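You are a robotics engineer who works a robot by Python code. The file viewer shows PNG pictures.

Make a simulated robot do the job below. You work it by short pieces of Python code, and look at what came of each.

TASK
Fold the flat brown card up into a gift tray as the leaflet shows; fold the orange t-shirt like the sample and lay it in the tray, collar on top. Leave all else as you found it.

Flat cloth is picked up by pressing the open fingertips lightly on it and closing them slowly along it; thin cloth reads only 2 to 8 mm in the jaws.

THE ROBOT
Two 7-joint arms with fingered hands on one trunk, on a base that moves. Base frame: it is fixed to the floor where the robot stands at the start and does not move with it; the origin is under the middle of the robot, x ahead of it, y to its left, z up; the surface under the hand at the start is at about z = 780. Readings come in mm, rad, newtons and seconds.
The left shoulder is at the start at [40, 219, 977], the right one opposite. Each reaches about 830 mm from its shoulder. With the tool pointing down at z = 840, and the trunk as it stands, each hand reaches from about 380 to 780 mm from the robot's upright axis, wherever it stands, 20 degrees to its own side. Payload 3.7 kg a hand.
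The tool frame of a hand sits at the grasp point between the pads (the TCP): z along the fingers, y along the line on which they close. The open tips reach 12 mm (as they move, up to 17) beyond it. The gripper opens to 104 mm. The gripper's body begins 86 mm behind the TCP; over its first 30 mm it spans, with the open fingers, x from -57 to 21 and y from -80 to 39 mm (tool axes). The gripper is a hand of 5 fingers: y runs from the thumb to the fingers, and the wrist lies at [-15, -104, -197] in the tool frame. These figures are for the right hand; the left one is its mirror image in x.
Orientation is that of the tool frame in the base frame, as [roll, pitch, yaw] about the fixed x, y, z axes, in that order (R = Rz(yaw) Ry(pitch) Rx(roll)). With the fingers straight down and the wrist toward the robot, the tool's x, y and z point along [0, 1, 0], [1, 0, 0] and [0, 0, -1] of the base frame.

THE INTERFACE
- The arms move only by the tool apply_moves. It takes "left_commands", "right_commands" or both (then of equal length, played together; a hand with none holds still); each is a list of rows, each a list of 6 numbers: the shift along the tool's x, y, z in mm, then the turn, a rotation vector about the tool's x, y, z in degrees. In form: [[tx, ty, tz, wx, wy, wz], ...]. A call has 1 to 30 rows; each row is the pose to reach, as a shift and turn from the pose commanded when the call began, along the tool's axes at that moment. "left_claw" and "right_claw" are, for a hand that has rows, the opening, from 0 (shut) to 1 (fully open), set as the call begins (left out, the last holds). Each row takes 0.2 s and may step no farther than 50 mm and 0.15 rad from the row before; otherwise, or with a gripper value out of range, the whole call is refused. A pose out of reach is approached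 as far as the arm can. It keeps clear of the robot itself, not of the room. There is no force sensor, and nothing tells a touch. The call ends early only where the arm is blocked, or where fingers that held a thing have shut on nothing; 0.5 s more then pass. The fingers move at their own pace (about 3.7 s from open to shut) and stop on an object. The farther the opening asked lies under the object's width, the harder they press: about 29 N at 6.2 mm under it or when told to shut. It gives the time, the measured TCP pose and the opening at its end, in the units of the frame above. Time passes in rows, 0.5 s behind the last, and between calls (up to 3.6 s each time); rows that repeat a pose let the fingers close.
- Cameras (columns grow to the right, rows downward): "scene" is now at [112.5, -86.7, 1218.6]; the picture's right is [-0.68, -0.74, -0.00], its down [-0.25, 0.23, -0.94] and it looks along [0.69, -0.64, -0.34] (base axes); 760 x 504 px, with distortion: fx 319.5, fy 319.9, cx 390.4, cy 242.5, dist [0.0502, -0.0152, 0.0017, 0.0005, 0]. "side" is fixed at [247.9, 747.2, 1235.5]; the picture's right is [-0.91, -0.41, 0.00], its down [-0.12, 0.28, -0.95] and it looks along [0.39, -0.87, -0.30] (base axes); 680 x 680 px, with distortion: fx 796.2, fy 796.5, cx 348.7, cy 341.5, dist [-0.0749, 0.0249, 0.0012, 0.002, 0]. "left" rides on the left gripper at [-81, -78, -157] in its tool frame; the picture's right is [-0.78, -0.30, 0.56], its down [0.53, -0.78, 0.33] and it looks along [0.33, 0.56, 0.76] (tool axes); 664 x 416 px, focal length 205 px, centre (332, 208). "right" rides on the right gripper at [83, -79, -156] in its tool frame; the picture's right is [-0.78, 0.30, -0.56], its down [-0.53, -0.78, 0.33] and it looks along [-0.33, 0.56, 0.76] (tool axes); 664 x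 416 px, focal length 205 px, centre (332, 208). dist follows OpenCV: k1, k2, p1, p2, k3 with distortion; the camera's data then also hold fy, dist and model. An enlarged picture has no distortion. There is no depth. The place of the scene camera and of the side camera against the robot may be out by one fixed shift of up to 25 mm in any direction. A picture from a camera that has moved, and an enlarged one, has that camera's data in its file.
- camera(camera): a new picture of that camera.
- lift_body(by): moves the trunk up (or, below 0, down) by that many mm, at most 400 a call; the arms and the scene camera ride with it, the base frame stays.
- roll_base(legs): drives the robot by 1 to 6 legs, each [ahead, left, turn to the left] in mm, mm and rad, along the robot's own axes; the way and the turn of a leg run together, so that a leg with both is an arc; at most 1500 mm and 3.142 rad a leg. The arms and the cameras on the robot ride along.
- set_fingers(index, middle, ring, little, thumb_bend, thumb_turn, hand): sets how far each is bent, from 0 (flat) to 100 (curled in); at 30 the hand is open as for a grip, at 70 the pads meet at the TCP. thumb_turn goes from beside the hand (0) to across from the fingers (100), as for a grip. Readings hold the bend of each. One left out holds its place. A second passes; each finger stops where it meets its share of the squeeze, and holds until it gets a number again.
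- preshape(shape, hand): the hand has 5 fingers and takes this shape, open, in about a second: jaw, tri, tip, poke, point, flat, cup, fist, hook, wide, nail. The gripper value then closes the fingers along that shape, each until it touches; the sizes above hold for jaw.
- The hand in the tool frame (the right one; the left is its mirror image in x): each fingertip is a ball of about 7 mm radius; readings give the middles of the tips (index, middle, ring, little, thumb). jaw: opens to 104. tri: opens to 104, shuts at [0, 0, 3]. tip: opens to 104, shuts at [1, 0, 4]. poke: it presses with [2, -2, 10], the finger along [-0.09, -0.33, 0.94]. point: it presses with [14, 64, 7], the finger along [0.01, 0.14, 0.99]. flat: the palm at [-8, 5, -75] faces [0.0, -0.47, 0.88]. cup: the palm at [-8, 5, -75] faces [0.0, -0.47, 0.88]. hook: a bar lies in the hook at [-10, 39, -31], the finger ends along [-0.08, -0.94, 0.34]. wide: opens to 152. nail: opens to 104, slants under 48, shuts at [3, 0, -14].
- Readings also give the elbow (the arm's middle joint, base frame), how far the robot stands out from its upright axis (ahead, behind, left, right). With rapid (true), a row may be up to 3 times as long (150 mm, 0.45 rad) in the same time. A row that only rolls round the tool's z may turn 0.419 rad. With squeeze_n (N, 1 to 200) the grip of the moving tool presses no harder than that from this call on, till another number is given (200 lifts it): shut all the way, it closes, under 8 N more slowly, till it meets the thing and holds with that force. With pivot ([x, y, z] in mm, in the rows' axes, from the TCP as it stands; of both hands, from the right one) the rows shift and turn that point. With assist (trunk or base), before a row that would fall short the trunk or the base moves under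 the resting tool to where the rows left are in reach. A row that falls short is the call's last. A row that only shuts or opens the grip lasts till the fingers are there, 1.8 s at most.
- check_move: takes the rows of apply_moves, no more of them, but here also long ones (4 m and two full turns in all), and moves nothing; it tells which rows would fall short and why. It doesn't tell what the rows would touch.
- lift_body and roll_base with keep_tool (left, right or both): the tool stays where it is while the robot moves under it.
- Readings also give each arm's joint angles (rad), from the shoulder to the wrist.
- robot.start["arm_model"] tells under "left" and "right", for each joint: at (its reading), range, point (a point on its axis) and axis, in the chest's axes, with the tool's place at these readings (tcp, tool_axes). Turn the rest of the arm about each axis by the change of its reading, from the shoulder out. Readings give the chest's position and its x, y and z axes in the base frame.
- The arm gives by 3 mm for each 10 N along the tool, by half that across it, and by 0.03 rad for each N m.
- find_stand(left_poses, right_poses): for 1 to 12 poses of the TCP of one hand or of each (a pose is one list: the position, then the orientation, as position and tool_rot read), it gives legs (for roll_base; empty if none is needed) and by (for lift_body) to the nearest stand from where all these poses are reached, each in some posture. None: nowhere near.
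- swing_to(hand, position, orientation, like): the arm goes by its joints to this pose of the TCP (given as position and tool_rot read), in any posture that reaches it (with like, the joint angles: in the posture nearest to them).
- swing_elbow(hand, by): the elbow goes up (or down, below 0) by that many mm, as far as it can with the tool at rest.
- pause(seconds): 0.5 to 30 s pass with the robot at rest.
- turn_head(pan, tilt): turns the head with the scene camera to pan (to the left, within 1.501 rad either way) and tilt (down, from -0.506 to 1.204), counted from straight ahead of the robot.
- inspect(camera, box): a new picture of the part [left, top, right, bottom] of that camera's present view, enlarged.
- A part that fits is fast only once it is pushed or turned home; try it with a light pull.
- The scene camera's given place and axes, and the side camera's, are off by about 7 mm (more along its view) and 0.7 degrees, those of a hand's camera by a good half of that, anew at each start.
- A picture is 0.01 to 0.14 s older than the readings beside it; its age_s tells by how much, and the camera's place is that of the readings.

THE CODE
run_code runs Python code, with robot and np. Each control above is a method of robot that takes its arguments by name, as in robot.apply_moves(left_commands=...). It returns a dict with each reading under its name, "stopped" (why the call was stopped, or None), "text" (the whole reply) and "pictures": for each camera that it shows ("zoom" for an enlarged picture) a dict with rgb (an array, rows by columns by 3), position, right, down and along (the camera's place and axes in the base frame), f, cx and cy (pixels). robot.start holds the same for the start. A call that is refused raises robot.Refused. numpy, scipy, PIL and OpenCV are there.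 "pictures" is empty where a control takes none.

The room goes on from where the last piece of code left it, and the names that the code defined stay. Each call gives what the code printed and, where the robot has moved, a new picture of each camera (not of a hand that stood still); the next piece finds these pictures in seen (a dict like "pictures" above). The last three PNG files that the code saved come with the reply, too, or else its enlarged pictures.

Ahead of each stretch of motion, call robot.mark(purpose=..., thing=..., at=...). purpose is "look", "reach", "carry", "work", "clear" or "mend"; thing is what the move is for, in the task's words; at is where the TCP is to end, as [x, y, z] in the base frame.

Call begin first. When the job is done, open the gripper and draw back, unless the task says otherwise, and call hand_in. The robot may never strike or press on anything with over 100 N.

Request:
begin()

```text
The code runs in /workdir/runs/start0.
clock: 0.0
left_position: [586.7, 6.0, 999.8]
left_tool_rot: [-3.138, -0.009, 1.573]
left_opening: 103.7
left_shape: jaw
left_bend: [30.0, 30.0, 30.0, 30.0, 30.0, 97.0]
left_fingertips: [[-6.6, 58.3, 2.3], [10.9, 58.6, 3.4], [27.9, 59.7, 0.1], [43.1, 57.0, -19.0], [-0.3, -59.5, 2.2]]
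left_joint angles: [1.801, 0.124, -1.15, 1.157, 1.042, -1.719, 0.904]
left_elbow: [347.1, 240.0, 1057.9]
right_position: [369.1, -429.4, 920.3]
right_tool_rot: [3.133, -0.001, 1.567]
right_opening: 103.7
right_shape: jaw
right_bend: [30.0, 30.0, 30.0, 30.0, 30.0, 97.0]
right_fingertips: [[6.4, 58.2, 3.4], [-10.3, 59.2, 3.7], [-27.7, 59.4, 0.1], [-42.1, 56.4, -18.6], [-0.5, -59.8, 2.3]]
right_joint angles: [0.634, 2.021, -0.408, 2.077, 1.806, -1.0, 0.349]
right_elbow: [-22.8, -507.9, 1093.8]
trunk travel left (down, up): [-214.0, 257.0]
robot x, y, heading: [2.6, -2.2, -0.0]
stands out: [660.0, 430.0, 310.0, 580.0]
chest position: [0.7, -2.2, 976.9]
chest axes: [[1.0, 0.0, -0.0008], [0.0, 1.0, 0.002], [0.0008, -0.002, 1.0]]
head pan, tilt: [-0.744, 0.344]
at 0 s; pictures: scene, right, left, side
```

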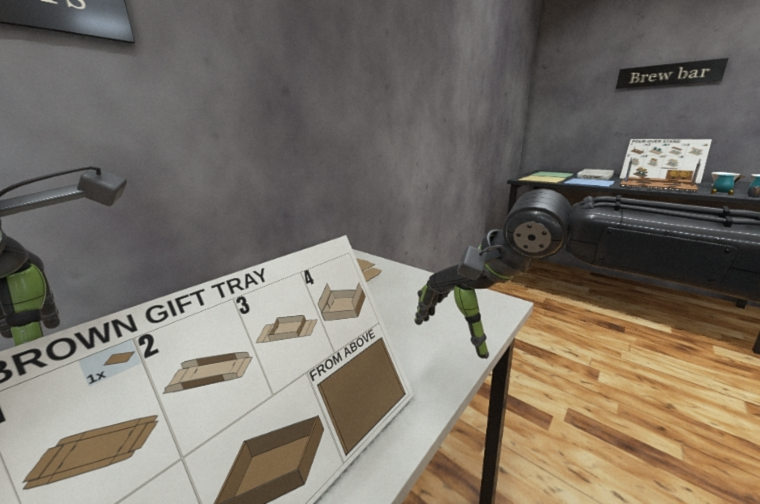

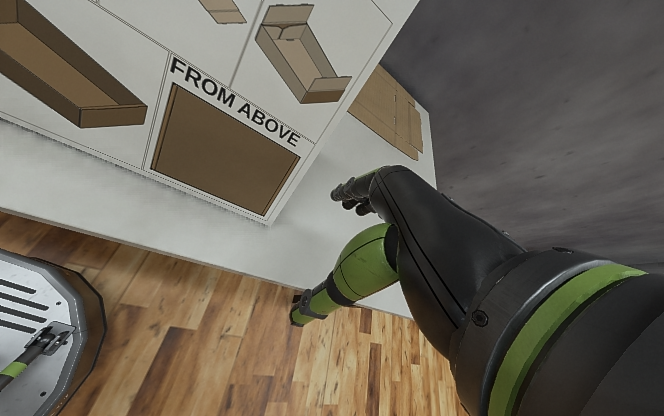

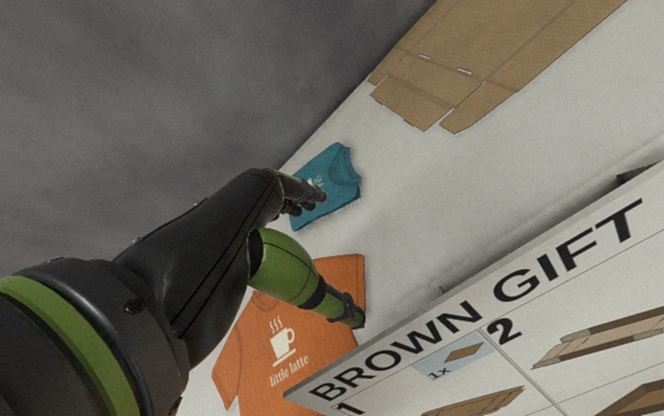

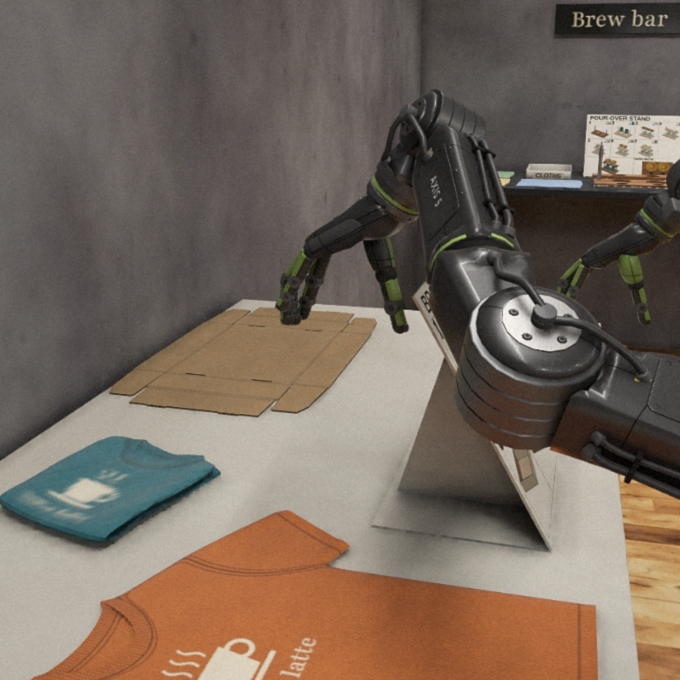

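```python
import json, os
print(os.getcwd())
print({k:(v if k not in('pictures','text','arm_model') else '...') for k,v in robot.start.items()})
print(robot.start['arm_model'])
for k,p in robot.start['pictures'].items():
    print(k,{a:b for a,b in p.items() if a!='rgb'})
print([m for m in dir(robot) if not m.startswith('_')])
r=robot.inspect(camera='scene',box=[0,230,420,504])
print(r['text'])
```

```text
/workdir/runs/start0
{'stopped': None, 'text': '...', 'clock': 0.0, 'left_position': [586.7, 6.0, 999.8], 'left_tool_rot': [-3.138, -0.009, 1.573], 'left_opening': 103.7, 'left_shape': 'jaw', 'left_bend': [30.0, 30.0, 30.0, 30.0, 30.0, 97.0], 'left_fingertips': [[-6.6, 58.3, 2.3], [10.9, 58.6, 3.4], [27.9, 59.7, 0.1], [43.1, 57.0, -19.0], [-0.3, -59.5, 2.2]], 'left_joint angles': [1.801, 0.124, -1.15, 1.157, 1.042, -1.719, 0.904], 'left_elbow': [347.1, 240.0, 1057.9], 'right_position': [369.1, -429.4, 920.3], 'right_tool_rot': [3.133, -0.001, 1.567], 'right_opening': 103.7, 'right_shape': 'jaw', 'right_bend': [30.0, 30.0, 30.0, 30.0, 30.0, 97.0], 'right_fingertips': [[6.4, 58.2, 3.4], [-10.3, 59.2, 3.7], [-27.7, 59.4, 0.1], [-42.1, 56.4, -18.6], [-0.5, -59.8, 2.3]], 'right_joint angles': [0.634, 2.021, -0.408, 2.077, 1.806, -1.0, 0.349], 'right_elbow': [-22.8, -507.9, 1093.8], 'trunk travel left (down, up)': [-214.0, 257.0], 'robot x, y, heading': [2.6, -2.2, -0.0], 'stands out': [660.0, 430.0, 310.0, 580.0], 'chest position': [0.7, -2.2, 976.9], 'chest axes': [[1.0, 0.0, -0.0008], [0.0, 1.0, 0.002], [0.0008, -0.002, 1.0]], 'head pan, tilt': [-0.744, 0.344], 'pictures': '...', 'arm_model': '...'}
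{'left': {'at': [1.8017, 0.12374, -1.15052, 1.15803, 1.04161, -1.71863, 0.90426], 'range': [[-1.15192, 2.96706], [-0.40143, 2.56563], [-2.56563, 2.56563], [0.03491, 2.51327], [-2.86234, 2.86234], [-2.00713, 2.00713], [-3.00197, 3.00197]], 'point': [[39.3, 152.6, 0.3], [39.3, 221.1, 0.2], [131.2, 232.9, 21.8], [346.0, 242.3, 80.9], [401.2, 178.8, 126.6], [481.3, 23.6, 222.3], [514.3, 23.9, 178.3]], 'axis': [[0.0, -1.0, 0.002], [-0.2296, 0.0019, 0.9733], [-0.9658, -0.1239, -0.2276], [0.2586, -0.4067, -0.8762], [-0.4022, 0.7794, -0.4804], [-0.6276, -0.6168, -0.4751], [-0.6001, -0.0055, 0.7999]], 'slides': [False, False, False, False, False, False, False], 'tcp': [585.3, 9.9, 24.7], 'tool_axes': [[-0.0018, 1.0, 0.0055], [1.0, 0.0019, -0.0021], [-0.0021, 0.0055, -1.0]]}, 'right': {'at': [0.63338, 2.02196, -0.40806, 2.07624, 1.80694, -0.99972, 0.34872], 'range': [[-1.15192, 2.96706], [-0.40143, 2.56563], [-2.56563, 2.56563], [0.03491, 2.51327], [-2.86234, 2.86234], [-2.00713, 2.00713], [-3.00197, 3.00197]], 'point': [[39.3, -148.7, 0.9], [39.3, -217.2, 1.1], [14.7, -302.8, 34.6], [-23.7, -505.9, 118.1], [70.7, -496.6, 131.8], [261.3, -440.0, 142.5], [294.9, -440.2, 98.9]], 'axis': [[0.0, -1.0, 0.002], [-0.8055, -0.0012, -0.5925], [-0.2583, -0.8993, 0.353], [-0.1699, 0.402, 0.8998], [0.9572, 0.2845, 0.0536], [0.2677, -0.9402, 0.2105], [0.6101, -0.0037, -0.7923]], 'slides': [False, False, False, False, False, False, False], 'tcp': [367.8, -425.8, -53.7], 'tool_axes': [[0.0032, 1.0, -0.0021], [0.9999, -0.0032, 0.0105], [0.0105, -0.0022, -0.9999]]}}
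scene {'position': array([ 112.5,  -86.7, 1218.6]), 'right': array([-0.6768, -0.7362, -0.0009]), 'down': array([-0.2487,  0.2298, -0.9409]), 'along': array([ 0.6929, -0.6366, -0.3386]), 'f': 319.5, 'cx': 390.4, 'cy': 242.5, 'fy': 319.9, 'dist': array([ 0.0502, -0.0152,  0.0017,  0.0005,  0.    ]), 'model': 'radial', 'age_s': 0.046}
right {'position': array([ 288.9, -346.5, 1075. ]), 'right': array([ 0.2876, -0.7786,  0.5578]), 'down': array([-0.7759, -0.5308, -0.3408]), 'along': array([ 0.5614, -0.3348, -0.7567]), 'f': 205.4, 'cx': 332.0, 'cy': 208.0, 'age_s': 0.042}
left {'position': array([ 509.6,  -77.4, 1156.8]), 'right': array([-0.2972, -0.7708, -0.5635]), 'down': array([-0.7783,  0.5374, -0.3247]), 'along': array([ 0.5531,  0.3421, -0.7597]), 'f': 205.4, 'cx': 332.0, 'cy': 208.0, 'age_s': 0.049}
side {'position': array([ 247.9,  747.2, 1235.5]), 'right': array([-0.9118, -0.4107,  0.    ]), 'down': array([-0.1245,  0.2764, -0.9529]), 'along': array([ 0.3914, -0.8688, -0.3032]), 'f': 796.2, 'cx': 348.7, 'cy': 341.5, 'fy': 796.5, 'dist': array([-0.0749,  0.0249,  0.0012,  0.002 ,  0.    ]), 'model': 'radial', 'age_s': 0.082}
['Refused', 'start']
1.87 times; it has an f, cx and cy of its own
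at 0 s; pictures: 002_zoom.png
```

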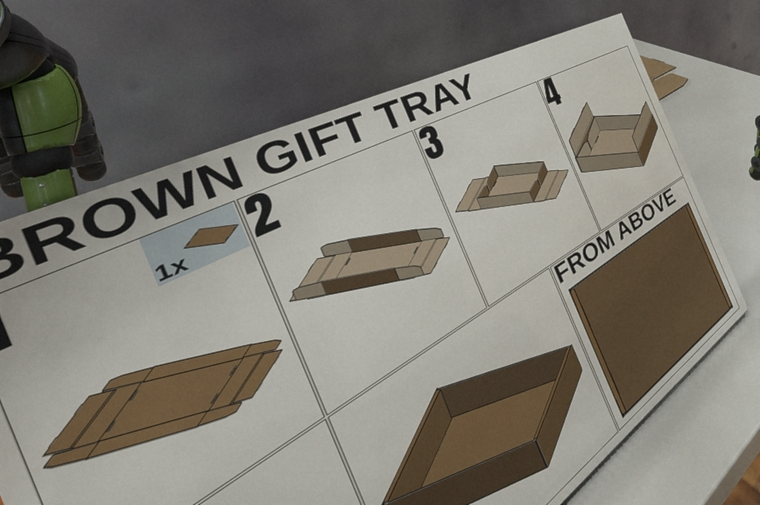

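```python
robot.mark(purpose='look',thing='leaflet',at=[586.7,6.0,999.8])
r=robot.turn_head(pan=-0.15,tilt=0.7)
print(r['text'])
```

```text
clock: 1.4
left_position: [586.8, 5.7, 999.8]
left_tool_rot: [-3.138, -0.01, 1.573]
left_opening: 103.7
left_shape: jaw
left_bend: [30.0, 30.0, 30.0, 30.0, 30.0, 97.0]
left_fingertips: [[-6.6, 58.3, 2.3], [10.9, 58.6, 3.4], [27.9, 59.7, 0.1], [43.1, 57.0, -19.0], [-0.3, -59.5, 2.2]]
left_joint angles: [1.803, 0.122, -1.15, 1.155, 1.042, -1.719, 0.904]
left_elbow: [347.1, 240.0, 1057.9]
right_position: [369.0, -429.7, 919.9]
right_tool_rot: [3.133, -0.003, 1.567]
right_opening: 103.7
right_shape: jaw
right_bend: [30.0, 30.0, 30.0, 30.0, 30.0, 97.0]
right_fingertips: [[6.4, 58.2, 3.4], [-10.3, 59.2, 3.7], [-27.7, 59.4, 0.1], [-42.1, 56.4, -18.6], [-0.5, -59.8, 2.3]]
right_joint angles: [0.635, 2.021, -0.41, 2.075, 1.808, -1.0, 0.347]
right_elbow: [-22.8, -507.9, 1093.8]
trunk travel left (down, up): [-214.0, 257.0]
robot x, y, heading: [2.6, -2.2, -0.0]
stands out: [660.0, 430.0, 310.0, 580.0]
chest position: [0.7, -2.1, 976.9]
chest axes: [[1.0, 0.0, -0.0008], [0.0, 1.0, 0.002], [0.0008, -0.002, 1.0]]
head pan, tilt: [-0.15, 0.698]
at 1 s; pictures: scene, side
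```

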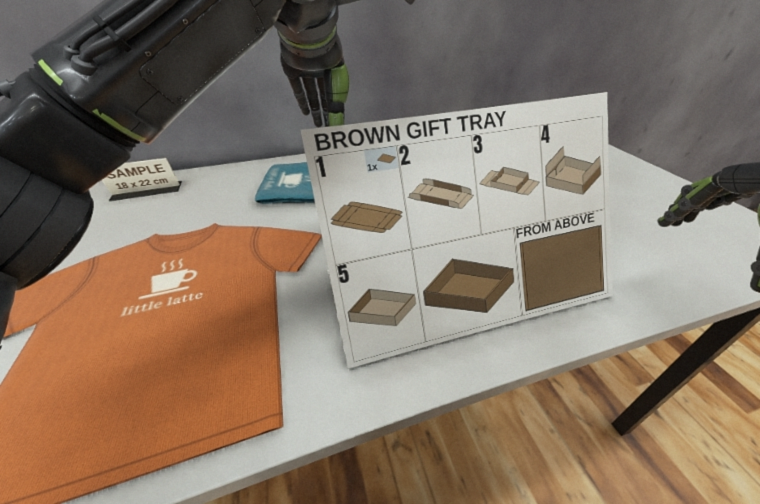

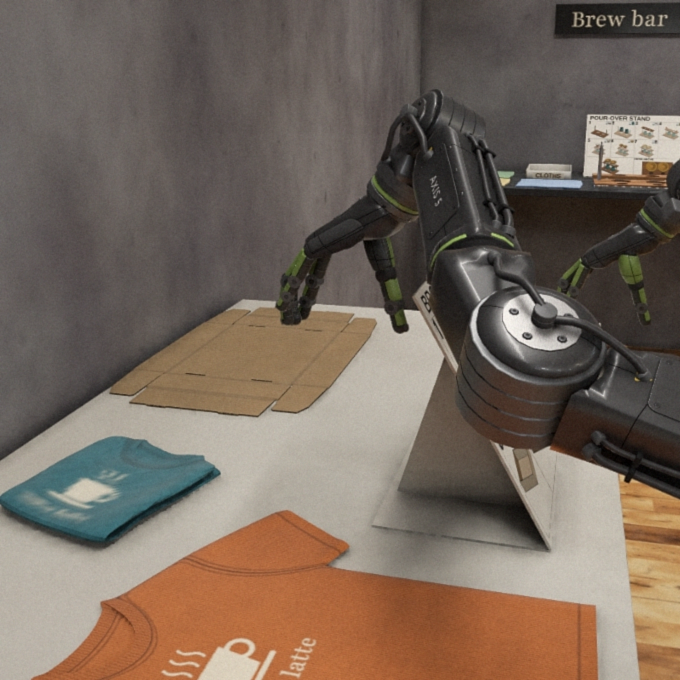

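```python
from PIL import Image
import cv2
S0={k:v for k,v in seen.items()}
def save(rgb,name):
    Image.fromarray(np.asarray(rgb).astype(np.uint8)).save(name)
def zoom(cam,box,name=None):
    r=robot.inspect(camera=cam,box=box)
    p=r['pictures']['zoom']
    if name: save(p['rgb'],name)
    return p
z1=zoom('scene',[320,160,480,266],'a.png')
z2=zoom('scene',[465,130,615,230],'b.png')
z3=zoom('scene',[335,215,615,365],'c.png')
```

```text
at 1 s; pictures: a.png, b.png, c.png
```

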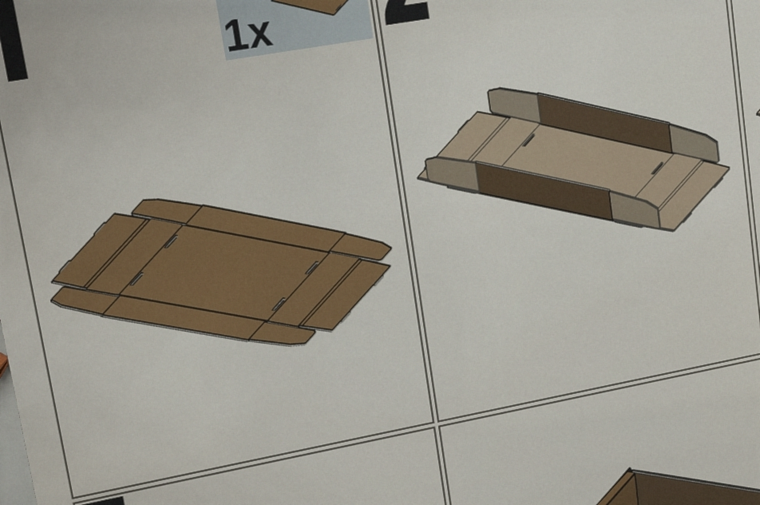

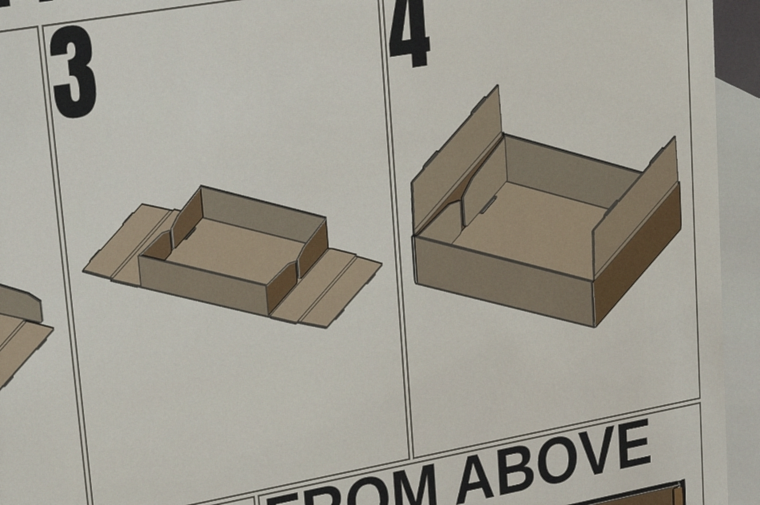

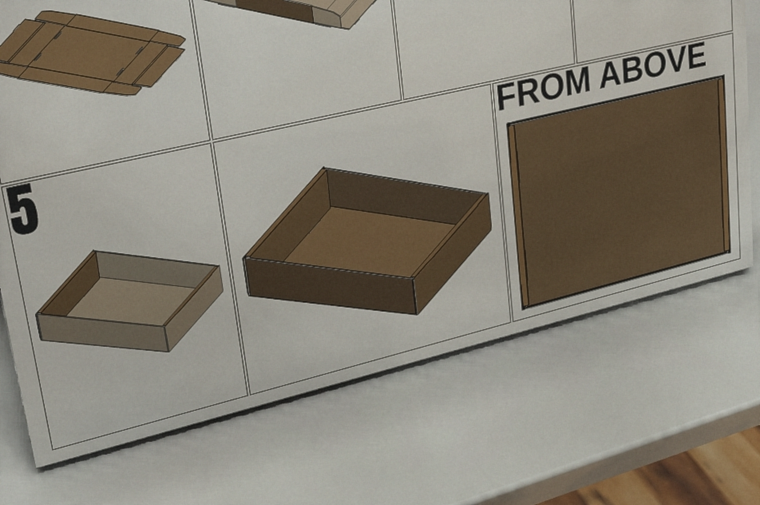

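```python
zc=zoom('side',[100,270,390,450],'a.png')
zs=zoom('side',[0,410,240,570],'b.png')
zg=zoom('scene',[90,130,330,270],'c.png')
print({k:v for k,v in seen['scene'].items() if k!='rgb'})
```

```text
{'position': array([ 130. ,  -18.8, 1176.6]), 'right': array([-0.1492, -0.9888, -0.0018]), 'down': array([-0.6366,  0.0975, -0.765 ]), 'along': array([ 0.7566, -0.113 , -0.644 ]), 'f': 319.5, 'cx': 390.4, 'cy': 242.5, 'fy': 319.9, 'dist': array([ 0.0502, -0.0152,  0.0017,  0.0005,  0.    ]), 'model': 'radial', 'age_s': 0.045}
at 1 s; pictures: a.png, b.png, c.png
```

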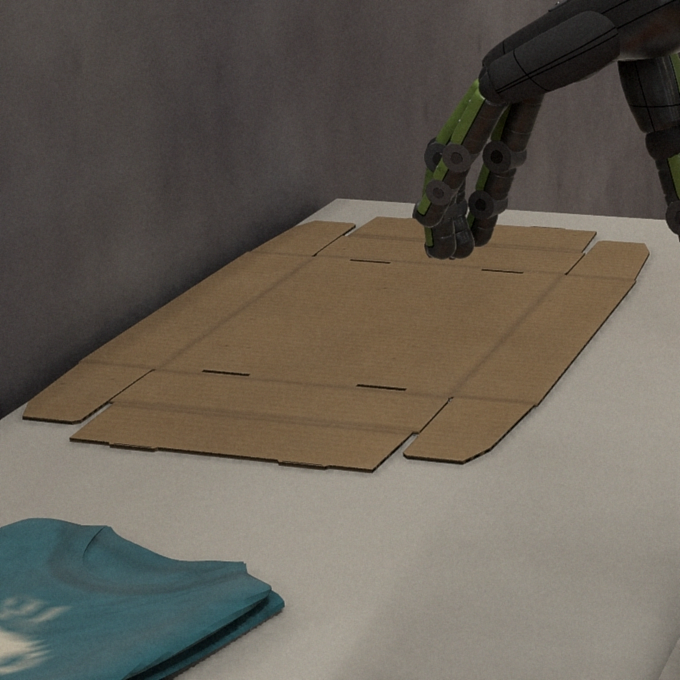

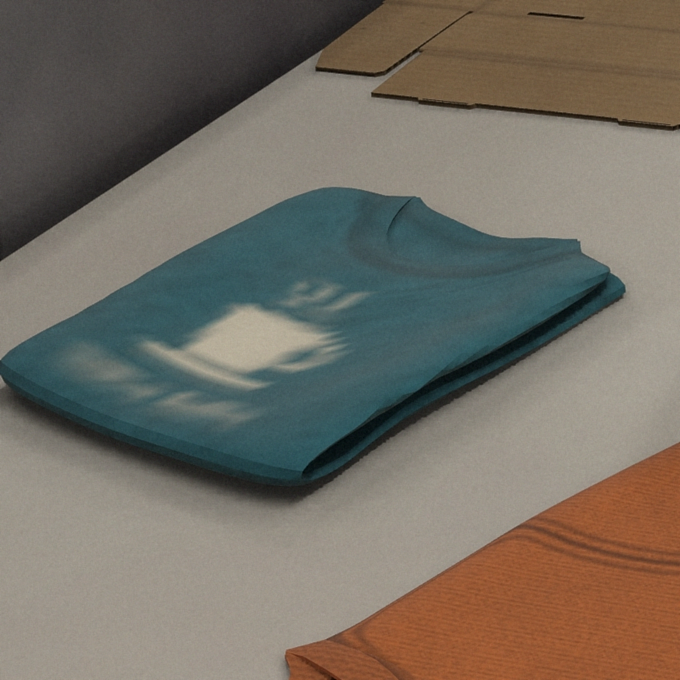

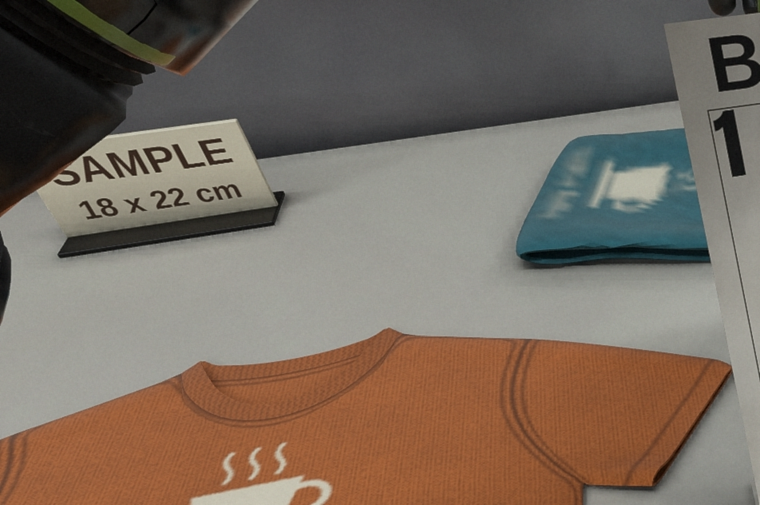

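```python
from scipy.spatial.transform import Rotation as Rot
def ray(p,u,v):
    f=p['f']; fy=p.get('fy',f)
    if 'dist' in p and p['dist'] is not None and np.any(np.array(p['dist'])!=0):
        K=np.array([[f,0,p['cx']],[0,fy,p['cy']],[0,0,1.]])
        xy=cv2.undistortPoints(np.array([[[u,v]]],float),K,np.array(p['dist'],float))[0,0]
    else:
        xy=np.array([(u-p['cx'])/f,(v-p['cy'])/fy])
    d=np.array(p['along'])+xy[0]*np.array(p['right'])+xy[1]*np.array(p['down'])
    return np.array(p['position'],float),d/np.linalg.norm(d)
def onz(p,u,v,z=780):
    o,d=ray(p,u,v); return o+d*(z-o[2])/d[2]
def proj(p,P):
    P=np.atleast_2d(np.array(P,float))-np.array(p['position'])
    x=P@np.array(p['right']);y=P@np.array(p['down']);z=P@np.array(p['along'])
    x=x/z;y=y/z
    if 'dist' in p and p['dist'] is not None:
        k1,k2,p1,p2,k3=p['dist'];r2=x*x+y*y;k=1+k1*r2+k2*r2**2+k3*r2**3
        x,y=x*k+2*p1*x*y+p2*(r2+2*x*x),y*k+p1*(r2+2*y*y)+2*p2*x*y
    return np.c_[p['cx']+p['f']*x,p['cy']+p.get('fy',p['f'])*y]
def tri(*obs):
    A=np.zeros((3,3));b=np.zeros(3);R=[]
    for p,u,v in obs:
        o,d=ray(p,u,v);M=np.eye(3)-np.outer(d,d);A+=M;b+=M@o;R.append((o,M))
    X=np.linalg.solve(A,b)
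    return X,[round(float(np.linalg.norm(M@(X-o))),1) for o,M in R]
def topview(p,x0,x1,y0,y1,z=780,s=1.0,grid=50):
    # rows: x from x1 (top) to x0 ; cols: y from y1 (left) to y0
    xs=x1-np.arange(int((x1-x0)*s))/s; ys=y1-np.arange(int((y1-y0)*s))/s
    X,Y=np.meshgrid(xs,ys,indexing='ij')
    P=np.c_[X.ravel(),Y.ravel(),np.full(X.size,z)]
    uv=proj(p,P)
    Pc=P-np.array(p['position']); zz=Pc@np.array(p['along'])
    bad=(zz<=1)|(np.hypot(Pc@np.array(p['right']),Pc@np.array(p['down']))>2.2*zz)
    uv[bad]=-100
    im=cv2.remap(np.asarray(p['rgb']).astype(np.uint8),uv[:,0].reshape(X.shape).astype(np.float32),uv[:,1].reshape(X.shape).astype(np.float32),cv2.INTER_CUBIC)
    im=im.copy()
    if grid:
        ov=im.copy()
        for x in range(int(np.ceil(x0/grid))*grid,int(x1),grid):
            r=int(round((x1-x)*s));cv2.line(ov,(0,r),(im.shape[1],r),(0,255,255),1)
        for y in range(int(np.ceil(y0/grid))*grid,int(y1),grid):
            c=int(round((y1-y)*s));cv2.line(ov,(c,0),(c,im.shape[0]),(0,255,255),1)
        im=cv2.addWeighted(im,0.78,ov,0.22,0)
        g2=grid*2 if grid*s<45 else grid
        for x in range(int(np.ceil(x0/g2))*g2,int(x1),g2):
            r=int(round((x1-x)*s));cv2.putText(im,str(x),(2,r-2),0,0.4,(255,255,0),1)
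        for y in range(int(np.ceil(y0/g2))*g2,int(y1),g2):
            c=int(round((y1-y)*s));cv2.putText(im,str(y),(c+2,12),0,0.4,(255,255,0),1)
    return im
np.set_printoptions(precision=1,suppress=True,linewidth=160)
sc=seen['scene'];sd=seen['side'];L0=robot.start['pictures']['left'];R0=robot.start['pictures']['right']
save(topview(sc,200,1150,-900,700,s=0.75),'a.png')
save(topview(sd,200,1150,-900,700,s=0.75),'b.png')
save(topview(L0,200,1150,-900,700,s=0.75),'c.png')
```

```text
at 1 s; pictures: a.png, b.png, c.png
```

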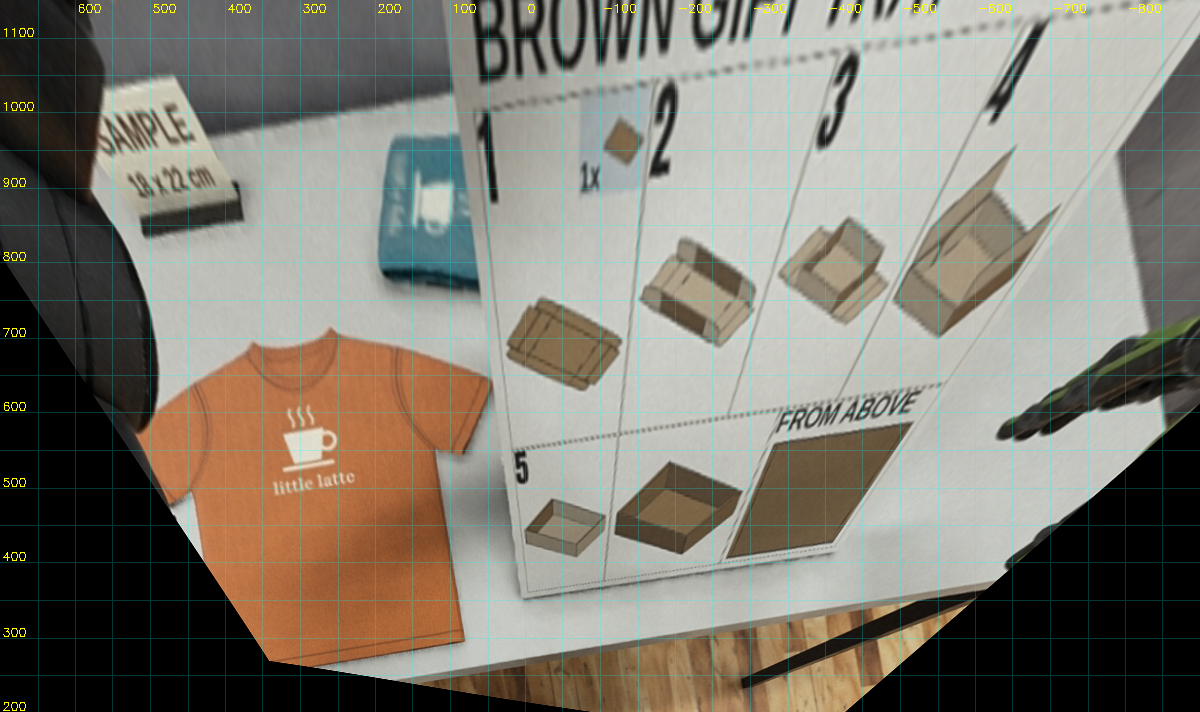

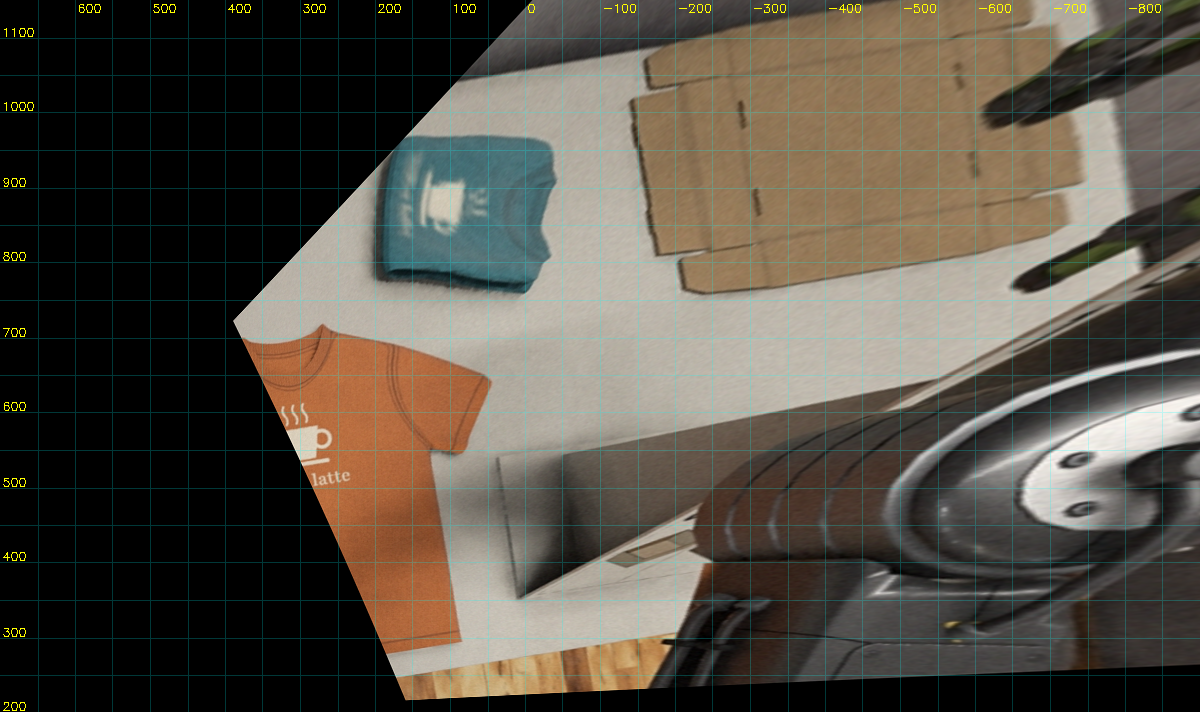

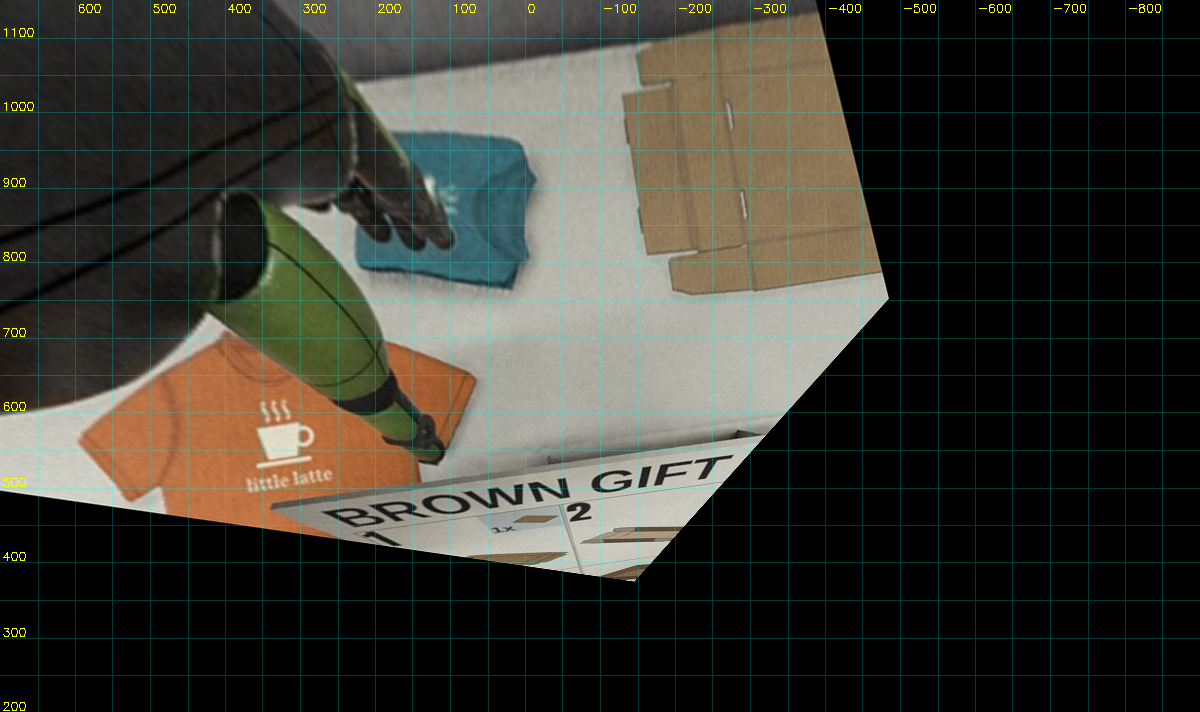

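```python
za=zoom('side',[105,335,218,448],'a.png')
zb=zoom('side',[225,330,338,443],'b.png')
zl=zoom('left',[350,0,580,144],'c.png')
```

```text
at 1 s; pictures: a.png, b.png, c.png
```

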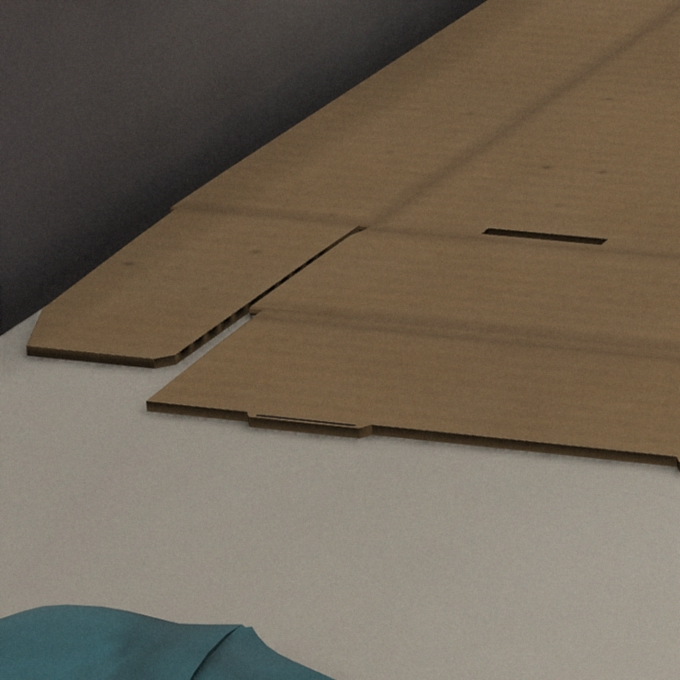

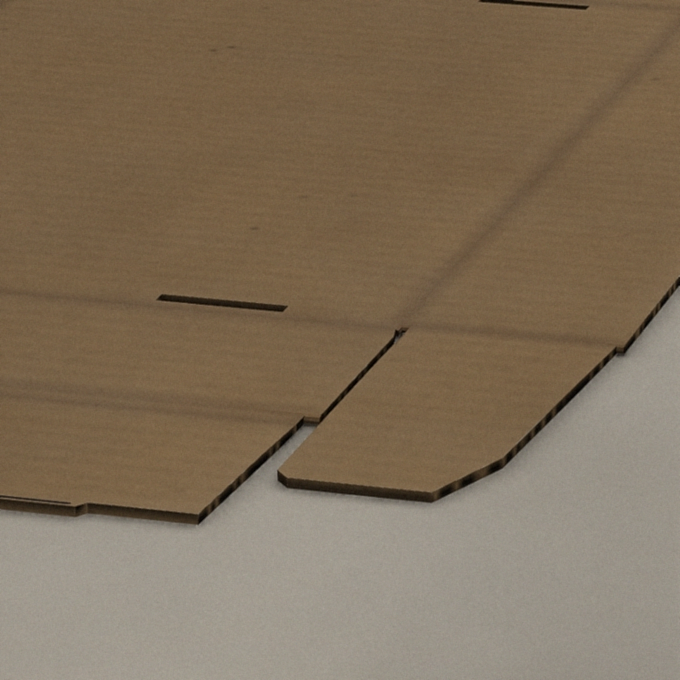

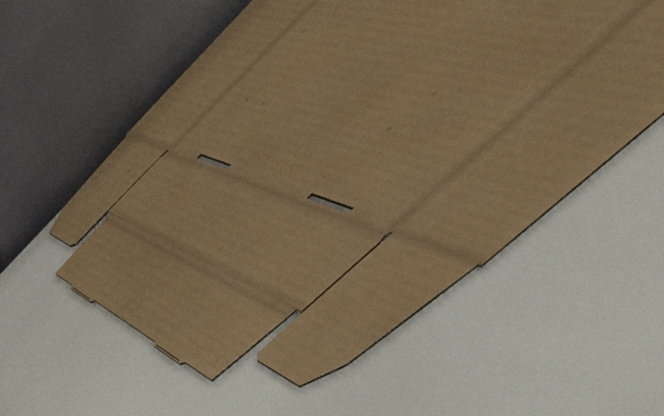

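```python
zd=zoom('side',[205,270,318,383],'a.png')
ze=zoom('side',[290,270,403,383],'b.png')
zr=zoom('right',[310,55,500,175],'c.png')
```

```text
at 1 s; pictures: a.png, b.png, c.png
```

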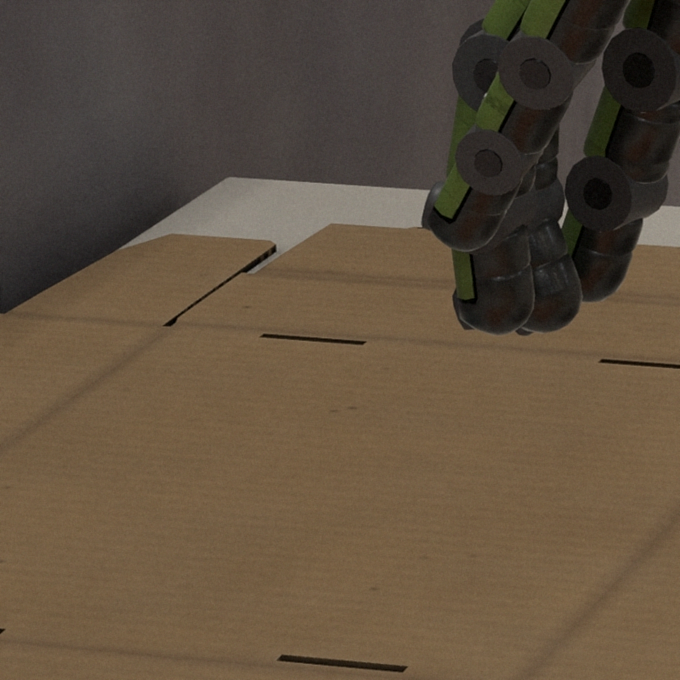

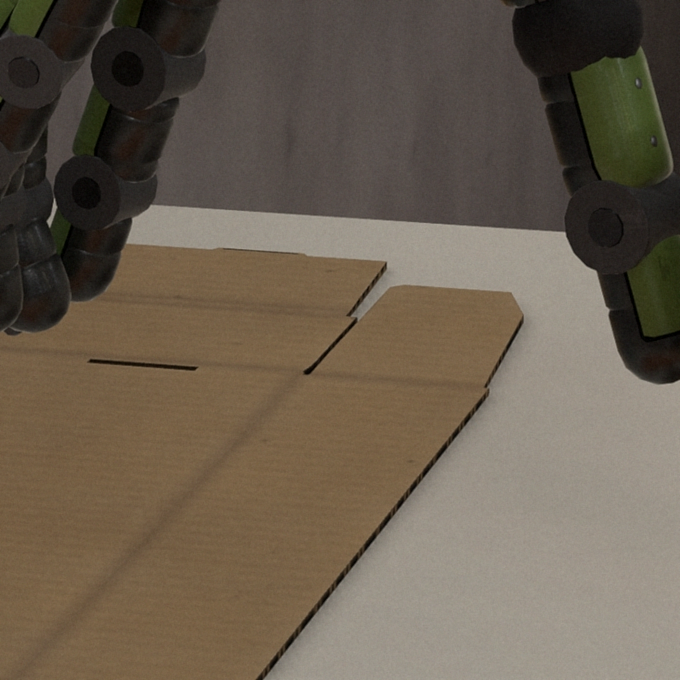

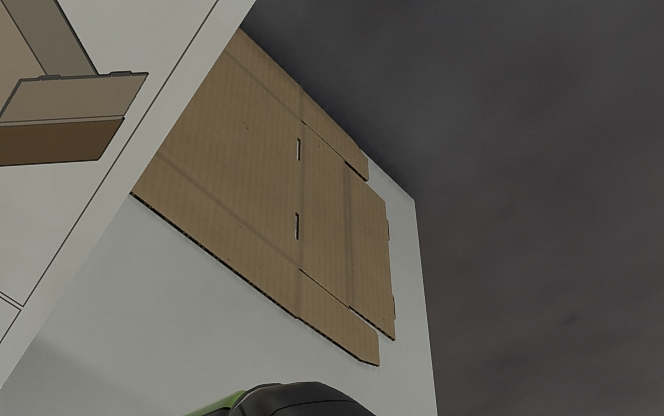

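```python
Z=783
pts={'zb earTipIn':(zb,278,471),'zb earTipIn2':(zb,288,479),'zb earTipOut':(zb,432,492),'zb earChamf':(zb,502,460),'zb earRoot':(zb,616,346),'zb wallCorner':(zb,625,348),'zb baseCorner':(zb,403,329),'zb endOuterCorner':(zb,319,418),'zb innerRoot':(zb,303,417),'zb innerCorner':(zb,198,514),'zb slot a':(zb,162,295),'zb slot b':(zb,287,305),'zb slot c':(zb,283,311),
'za baseCorner':(za,364,228),'za wallCorner':(za,171,208),'za innerCorner':(za,147,401),'za earTipOut':(za,27,346),'za slot a':(za,487,229),'za slot b':(za,607,239),'za tab a':(za,248,417),'za tab b':(za,358,428),'za endOuterCorner':(za,250,311),
'ze baseCorner':(ze,307,372),'ze wallCorner':(ze,488,388),'ze innerCorner':(ze,386,262),'ze earTipOut':(ze,514,292),'ze endOuter':(ze,356,317),
'zd baseCorner':(zd,168,324),'zd innerCorner':(zd,331,224),'zd tableCorner':(zd,231,177),
'zl baseCorner near':(zl,388,234),'zl baseCorner far':(zl,167,151),'zl wallCorner near':(zl,483,266),'zl innerCorner near':(zl,213,380),'zl innerCorner far':(zl,56,276),'zl earTipOut':(zl,301,386),'zl wallCorner far':(zl,126,135),'zl endOuter near':(zl,301,312),
'zr baseCorner near':(zr,300,269),'zr baseCorner far':(zr,302,121),'zr wallCorner near':(zr,297,318),'zr innerCorner near':(zr,395,340),'zr innerCorner far':(zr,385,202),'zr tableCorner':(zr,414,199),'zr earTipOut':(zr,379,364)}
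for k,(p,u,v) in pts.items(): print(k,onz(p,u,v,Z))
print(tri((zb,403,329),(zl,388,234)),tri((zb,198,514),(zl,213,380)),tri((za,364,228),(zl,167,151)))
print(tri((ze,307,372),(zr,300,269)),tri((ze,386,262),(zr,395,340)),tri((zd,231,177),(zr,414,199)))
s0=robot.start['pictures']['scene']
print('table right front corner',onz(s0,534,302,780),onz(s0,352,250),onz(s0,440,440))
print('front edge',[onz(sc,u,v) for u,v in [(215,497),(400,422),(600,352),(750,302)]])
print('leaflet bottom',onz(sc,348,368),onz(sc,612,296))
print('leaflet top L',tri((sc,301,130),(L0,283,396),(sd,413,297)))
print('leaflet top R',tri((sc,607,92),(s0,347,236)))
print('stand back',onz(sd,372,525),onz(sd,551,551))
```

```text
zb earTipIn [ 802.6 -203.3  783. ]
zb earTipIn2 [ 797.8 -199.8  783. ]
zb earTipOut [ 761.6 -207.1  783. ]
zb earChamf [ 755.3 -232.4  783. ]
zb earRoot [ 763.8 -315.4  783. ]
zb wallCorner [ 761. -315.  783.]
zb baseCorner [ 821.2 -303.4  783. ]
zb endOuterCorner [ 810.5 -238.3  783. ]
zb innerRoot [ 814.6 -237.2  783. ]
zb innerCorner [ 806.8 -171.7  783. ]
zb slot a [ 893.4 -299.5  783. ]
zb slot b [ 858.5 -306.7  783. ]
zb slot c [ 857.2 -302.2  783. ]
za baseCorner [1041.7 -265.5  783. ]
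za wallCorner [1102.1 -256.6  783. ]
za innerCorner [1012.8 -136.1  783. ]
za earTipOut [1066.8 -154.1  783. ]
za slot a [1009.5 -279.   783. ]
za slot b [ 974. -286.  783.]
za tab a [ 982.4 -137.9  783. ]
za tab b [ 952.5 -143.4  783. ]
za endOuterCorner [1029.5 -199.1  783. ]
ze baseCorner [ 871.4 -600.2  783. ]
ze wallCorner [ 811.1 -608.   783. ]
ze innerCorner [ 901.6 -731.6  783. ]
ze earTipOut [ 846.1 -714.8  783. ]
ze endOuter [ 883.  -664.6  783. ]
zd baseCorner [1094.1 -560.8  783. ]
zd innerCorner [1109.3 -694.9  783. ]
zd tableCorner [1177.9 -738.   783. ]
zl baseCorner near [ 820.4 -292.2  783. ]
zl baseCorner far [1043.9 -258.5  783. ]
zl wallCorner near [ 758.7 -303.4  783. ]
zl innerCorner near [ 807.1 -162.3  783. ]
zl innerCorner far [1013.9 -127.9  783. ]
zl earTipOut [ 760.8 -196.4  783. ]
zl wallCorner far [1104.7 -249.8  783. ]
zl endOuter near [ 810.3 -228.2  783. ]
zr baseCorner near [ 882.8 -589.1  783. ]
zr baseCorner far [1116.1 -552.9  783. ]
zr wallCorner near [ 818.4 -596.2  783. ]
zr innerCorner near [ 912.7 -721.5  783. ]
zr innerCorner far [1131.7 -690.   783. ]
zr tableCorner [1205.  -740.1  783. ]
zr earTipOut [ 857.5 -701.5  783. ]
(array([ 813.6, -288.2,  789.9]), [0.8, 0.8]) (array([ 801.3, -161.1,  788.7]), [1.0, 1.0]) (array([1034.7, -255.7,  788.2]), [1.1, 1.1])
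(array([ 863.2, -581.2,  790.9]), [1.6, 1.6]) (array([ 892.2, -709.3,  791.1]), [1.4, 1.4]) (array([1170.4, -725.1,  790.4]), [3.5, 3.5])
table right front corner [ 409.8 -876.6  780. ] [1047.3 -747.1  780. ] [ 324.8 -381.2  780. ]
front edge [array([241.9, 138.2, 780. ]), array([279.1, -51.6, 780. ]), array([ 327.7, -333.3,  780. ]), array([ 375. , -610.3,  780. ])]
leaflet bottom [352.9   4.4 780. ] [ 414.3 -414.4  780. ]
leaflet top L (array([ 499.4,   34. , 1044.2]), [7.7, 8.6, 2.9])
leaflet top R (array([ 567.4, -395.4, 1038.3]), [3.8, 3.8])
stand back [540.3  36.2 780. ] [350.4   9.  780. ]
at 1 s; pictures: none, as the robot has not moved
```

```python
AM=robot.start['arm_model']
def fk_chest(hand,q,full=False):
    m=AM[hand];R=np.eye(3);t=np.zeros(3);pts=[];axs=[]
    for i in range(7):
        a=np.array(m['axis'][i]);a=a/np.linalg.norm(a);p=np.array(m['point'][i])
        pts.append(R@p+t);axs.append(R@a)
        Ri=Rot.from_rotvec(a*(q[i]-m['at'][i])).as_matrix()
        t=R@(p-Ri@p)+t;R=R@Ri
    P=R@np.array(m['tcp'])+t;Rt=R@np.array(m['tool_axes']).T
    if full: return P,Rt,np.array(pts),np.array(axs)
    return P,Rt
for h in('left','right'):
    P,Rt,pts_,ax=fk_chest(h,AM[h]['at'],True)
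    print(h,P,[Rt.T@(pts_[i]-P) for i in (5,6)],np.round(Rt.T@ax[6],3).tolist(),np.linalg.norm(pts_[3]-pts_[1]),np.linalg.norm(pts_[5]-pts_[3]))
zoom('right',[310,150,420,220],'a.png')
zoom('scene',[645,160,760,250],'b.png')
zoom('side',[255,240,425,410],'c.png')
```

```text
left [585.3   9.9  24.7] [array([  15. , -104.4, -197.3]), array([  15. ,  -71.3, -153.4])] [-0.0, -0.602, -0.799] 317.8471645303762 293.4786874715096
right [ 367.8 -425.8  -53.7] [array([ -15. , -104.4, -197.3]), array([ -15. ,  -71.2, -153.3])] [-0.0, 0.602, 0.799] 317.81392354646766 293.53563667807015
at 1 s; pictures: a.png, b.png, c.png
```

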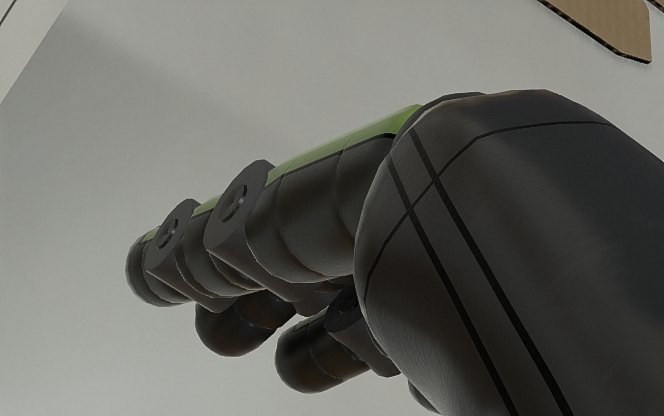

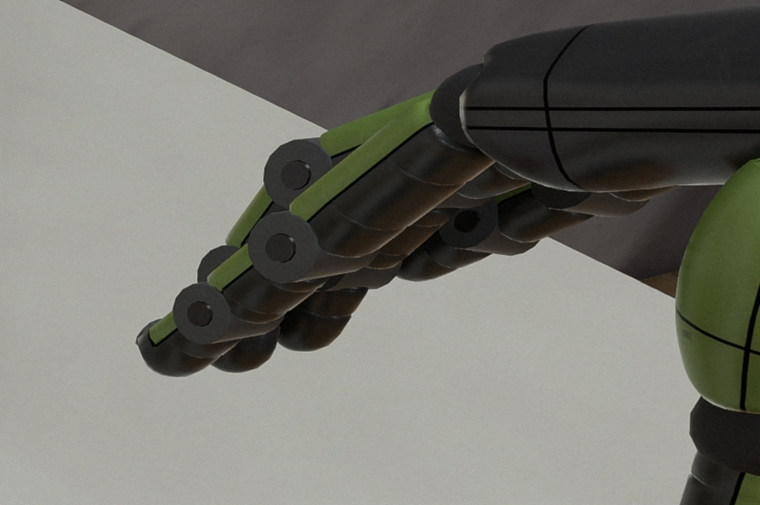

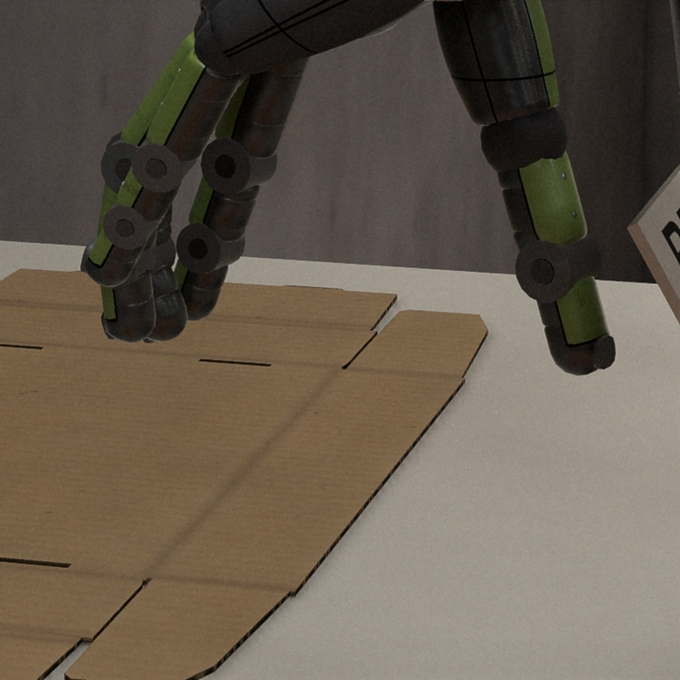

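```python
zt=zoom('side',[375,290,430,345],'a.png')
im=cv2.resize(np.asarray(s0['rgb'])[150:400,420:760],None,fx=3,fy=3,interpolation=cv2.INTER_CUBIC);save(im,'b.png')
save(topview(s0,-800,2000,-3200,0,z=0,s=0.3,grid=200),'c.png')
```

```text
at 1 s; pictures: a.png, b.png, c.png
```

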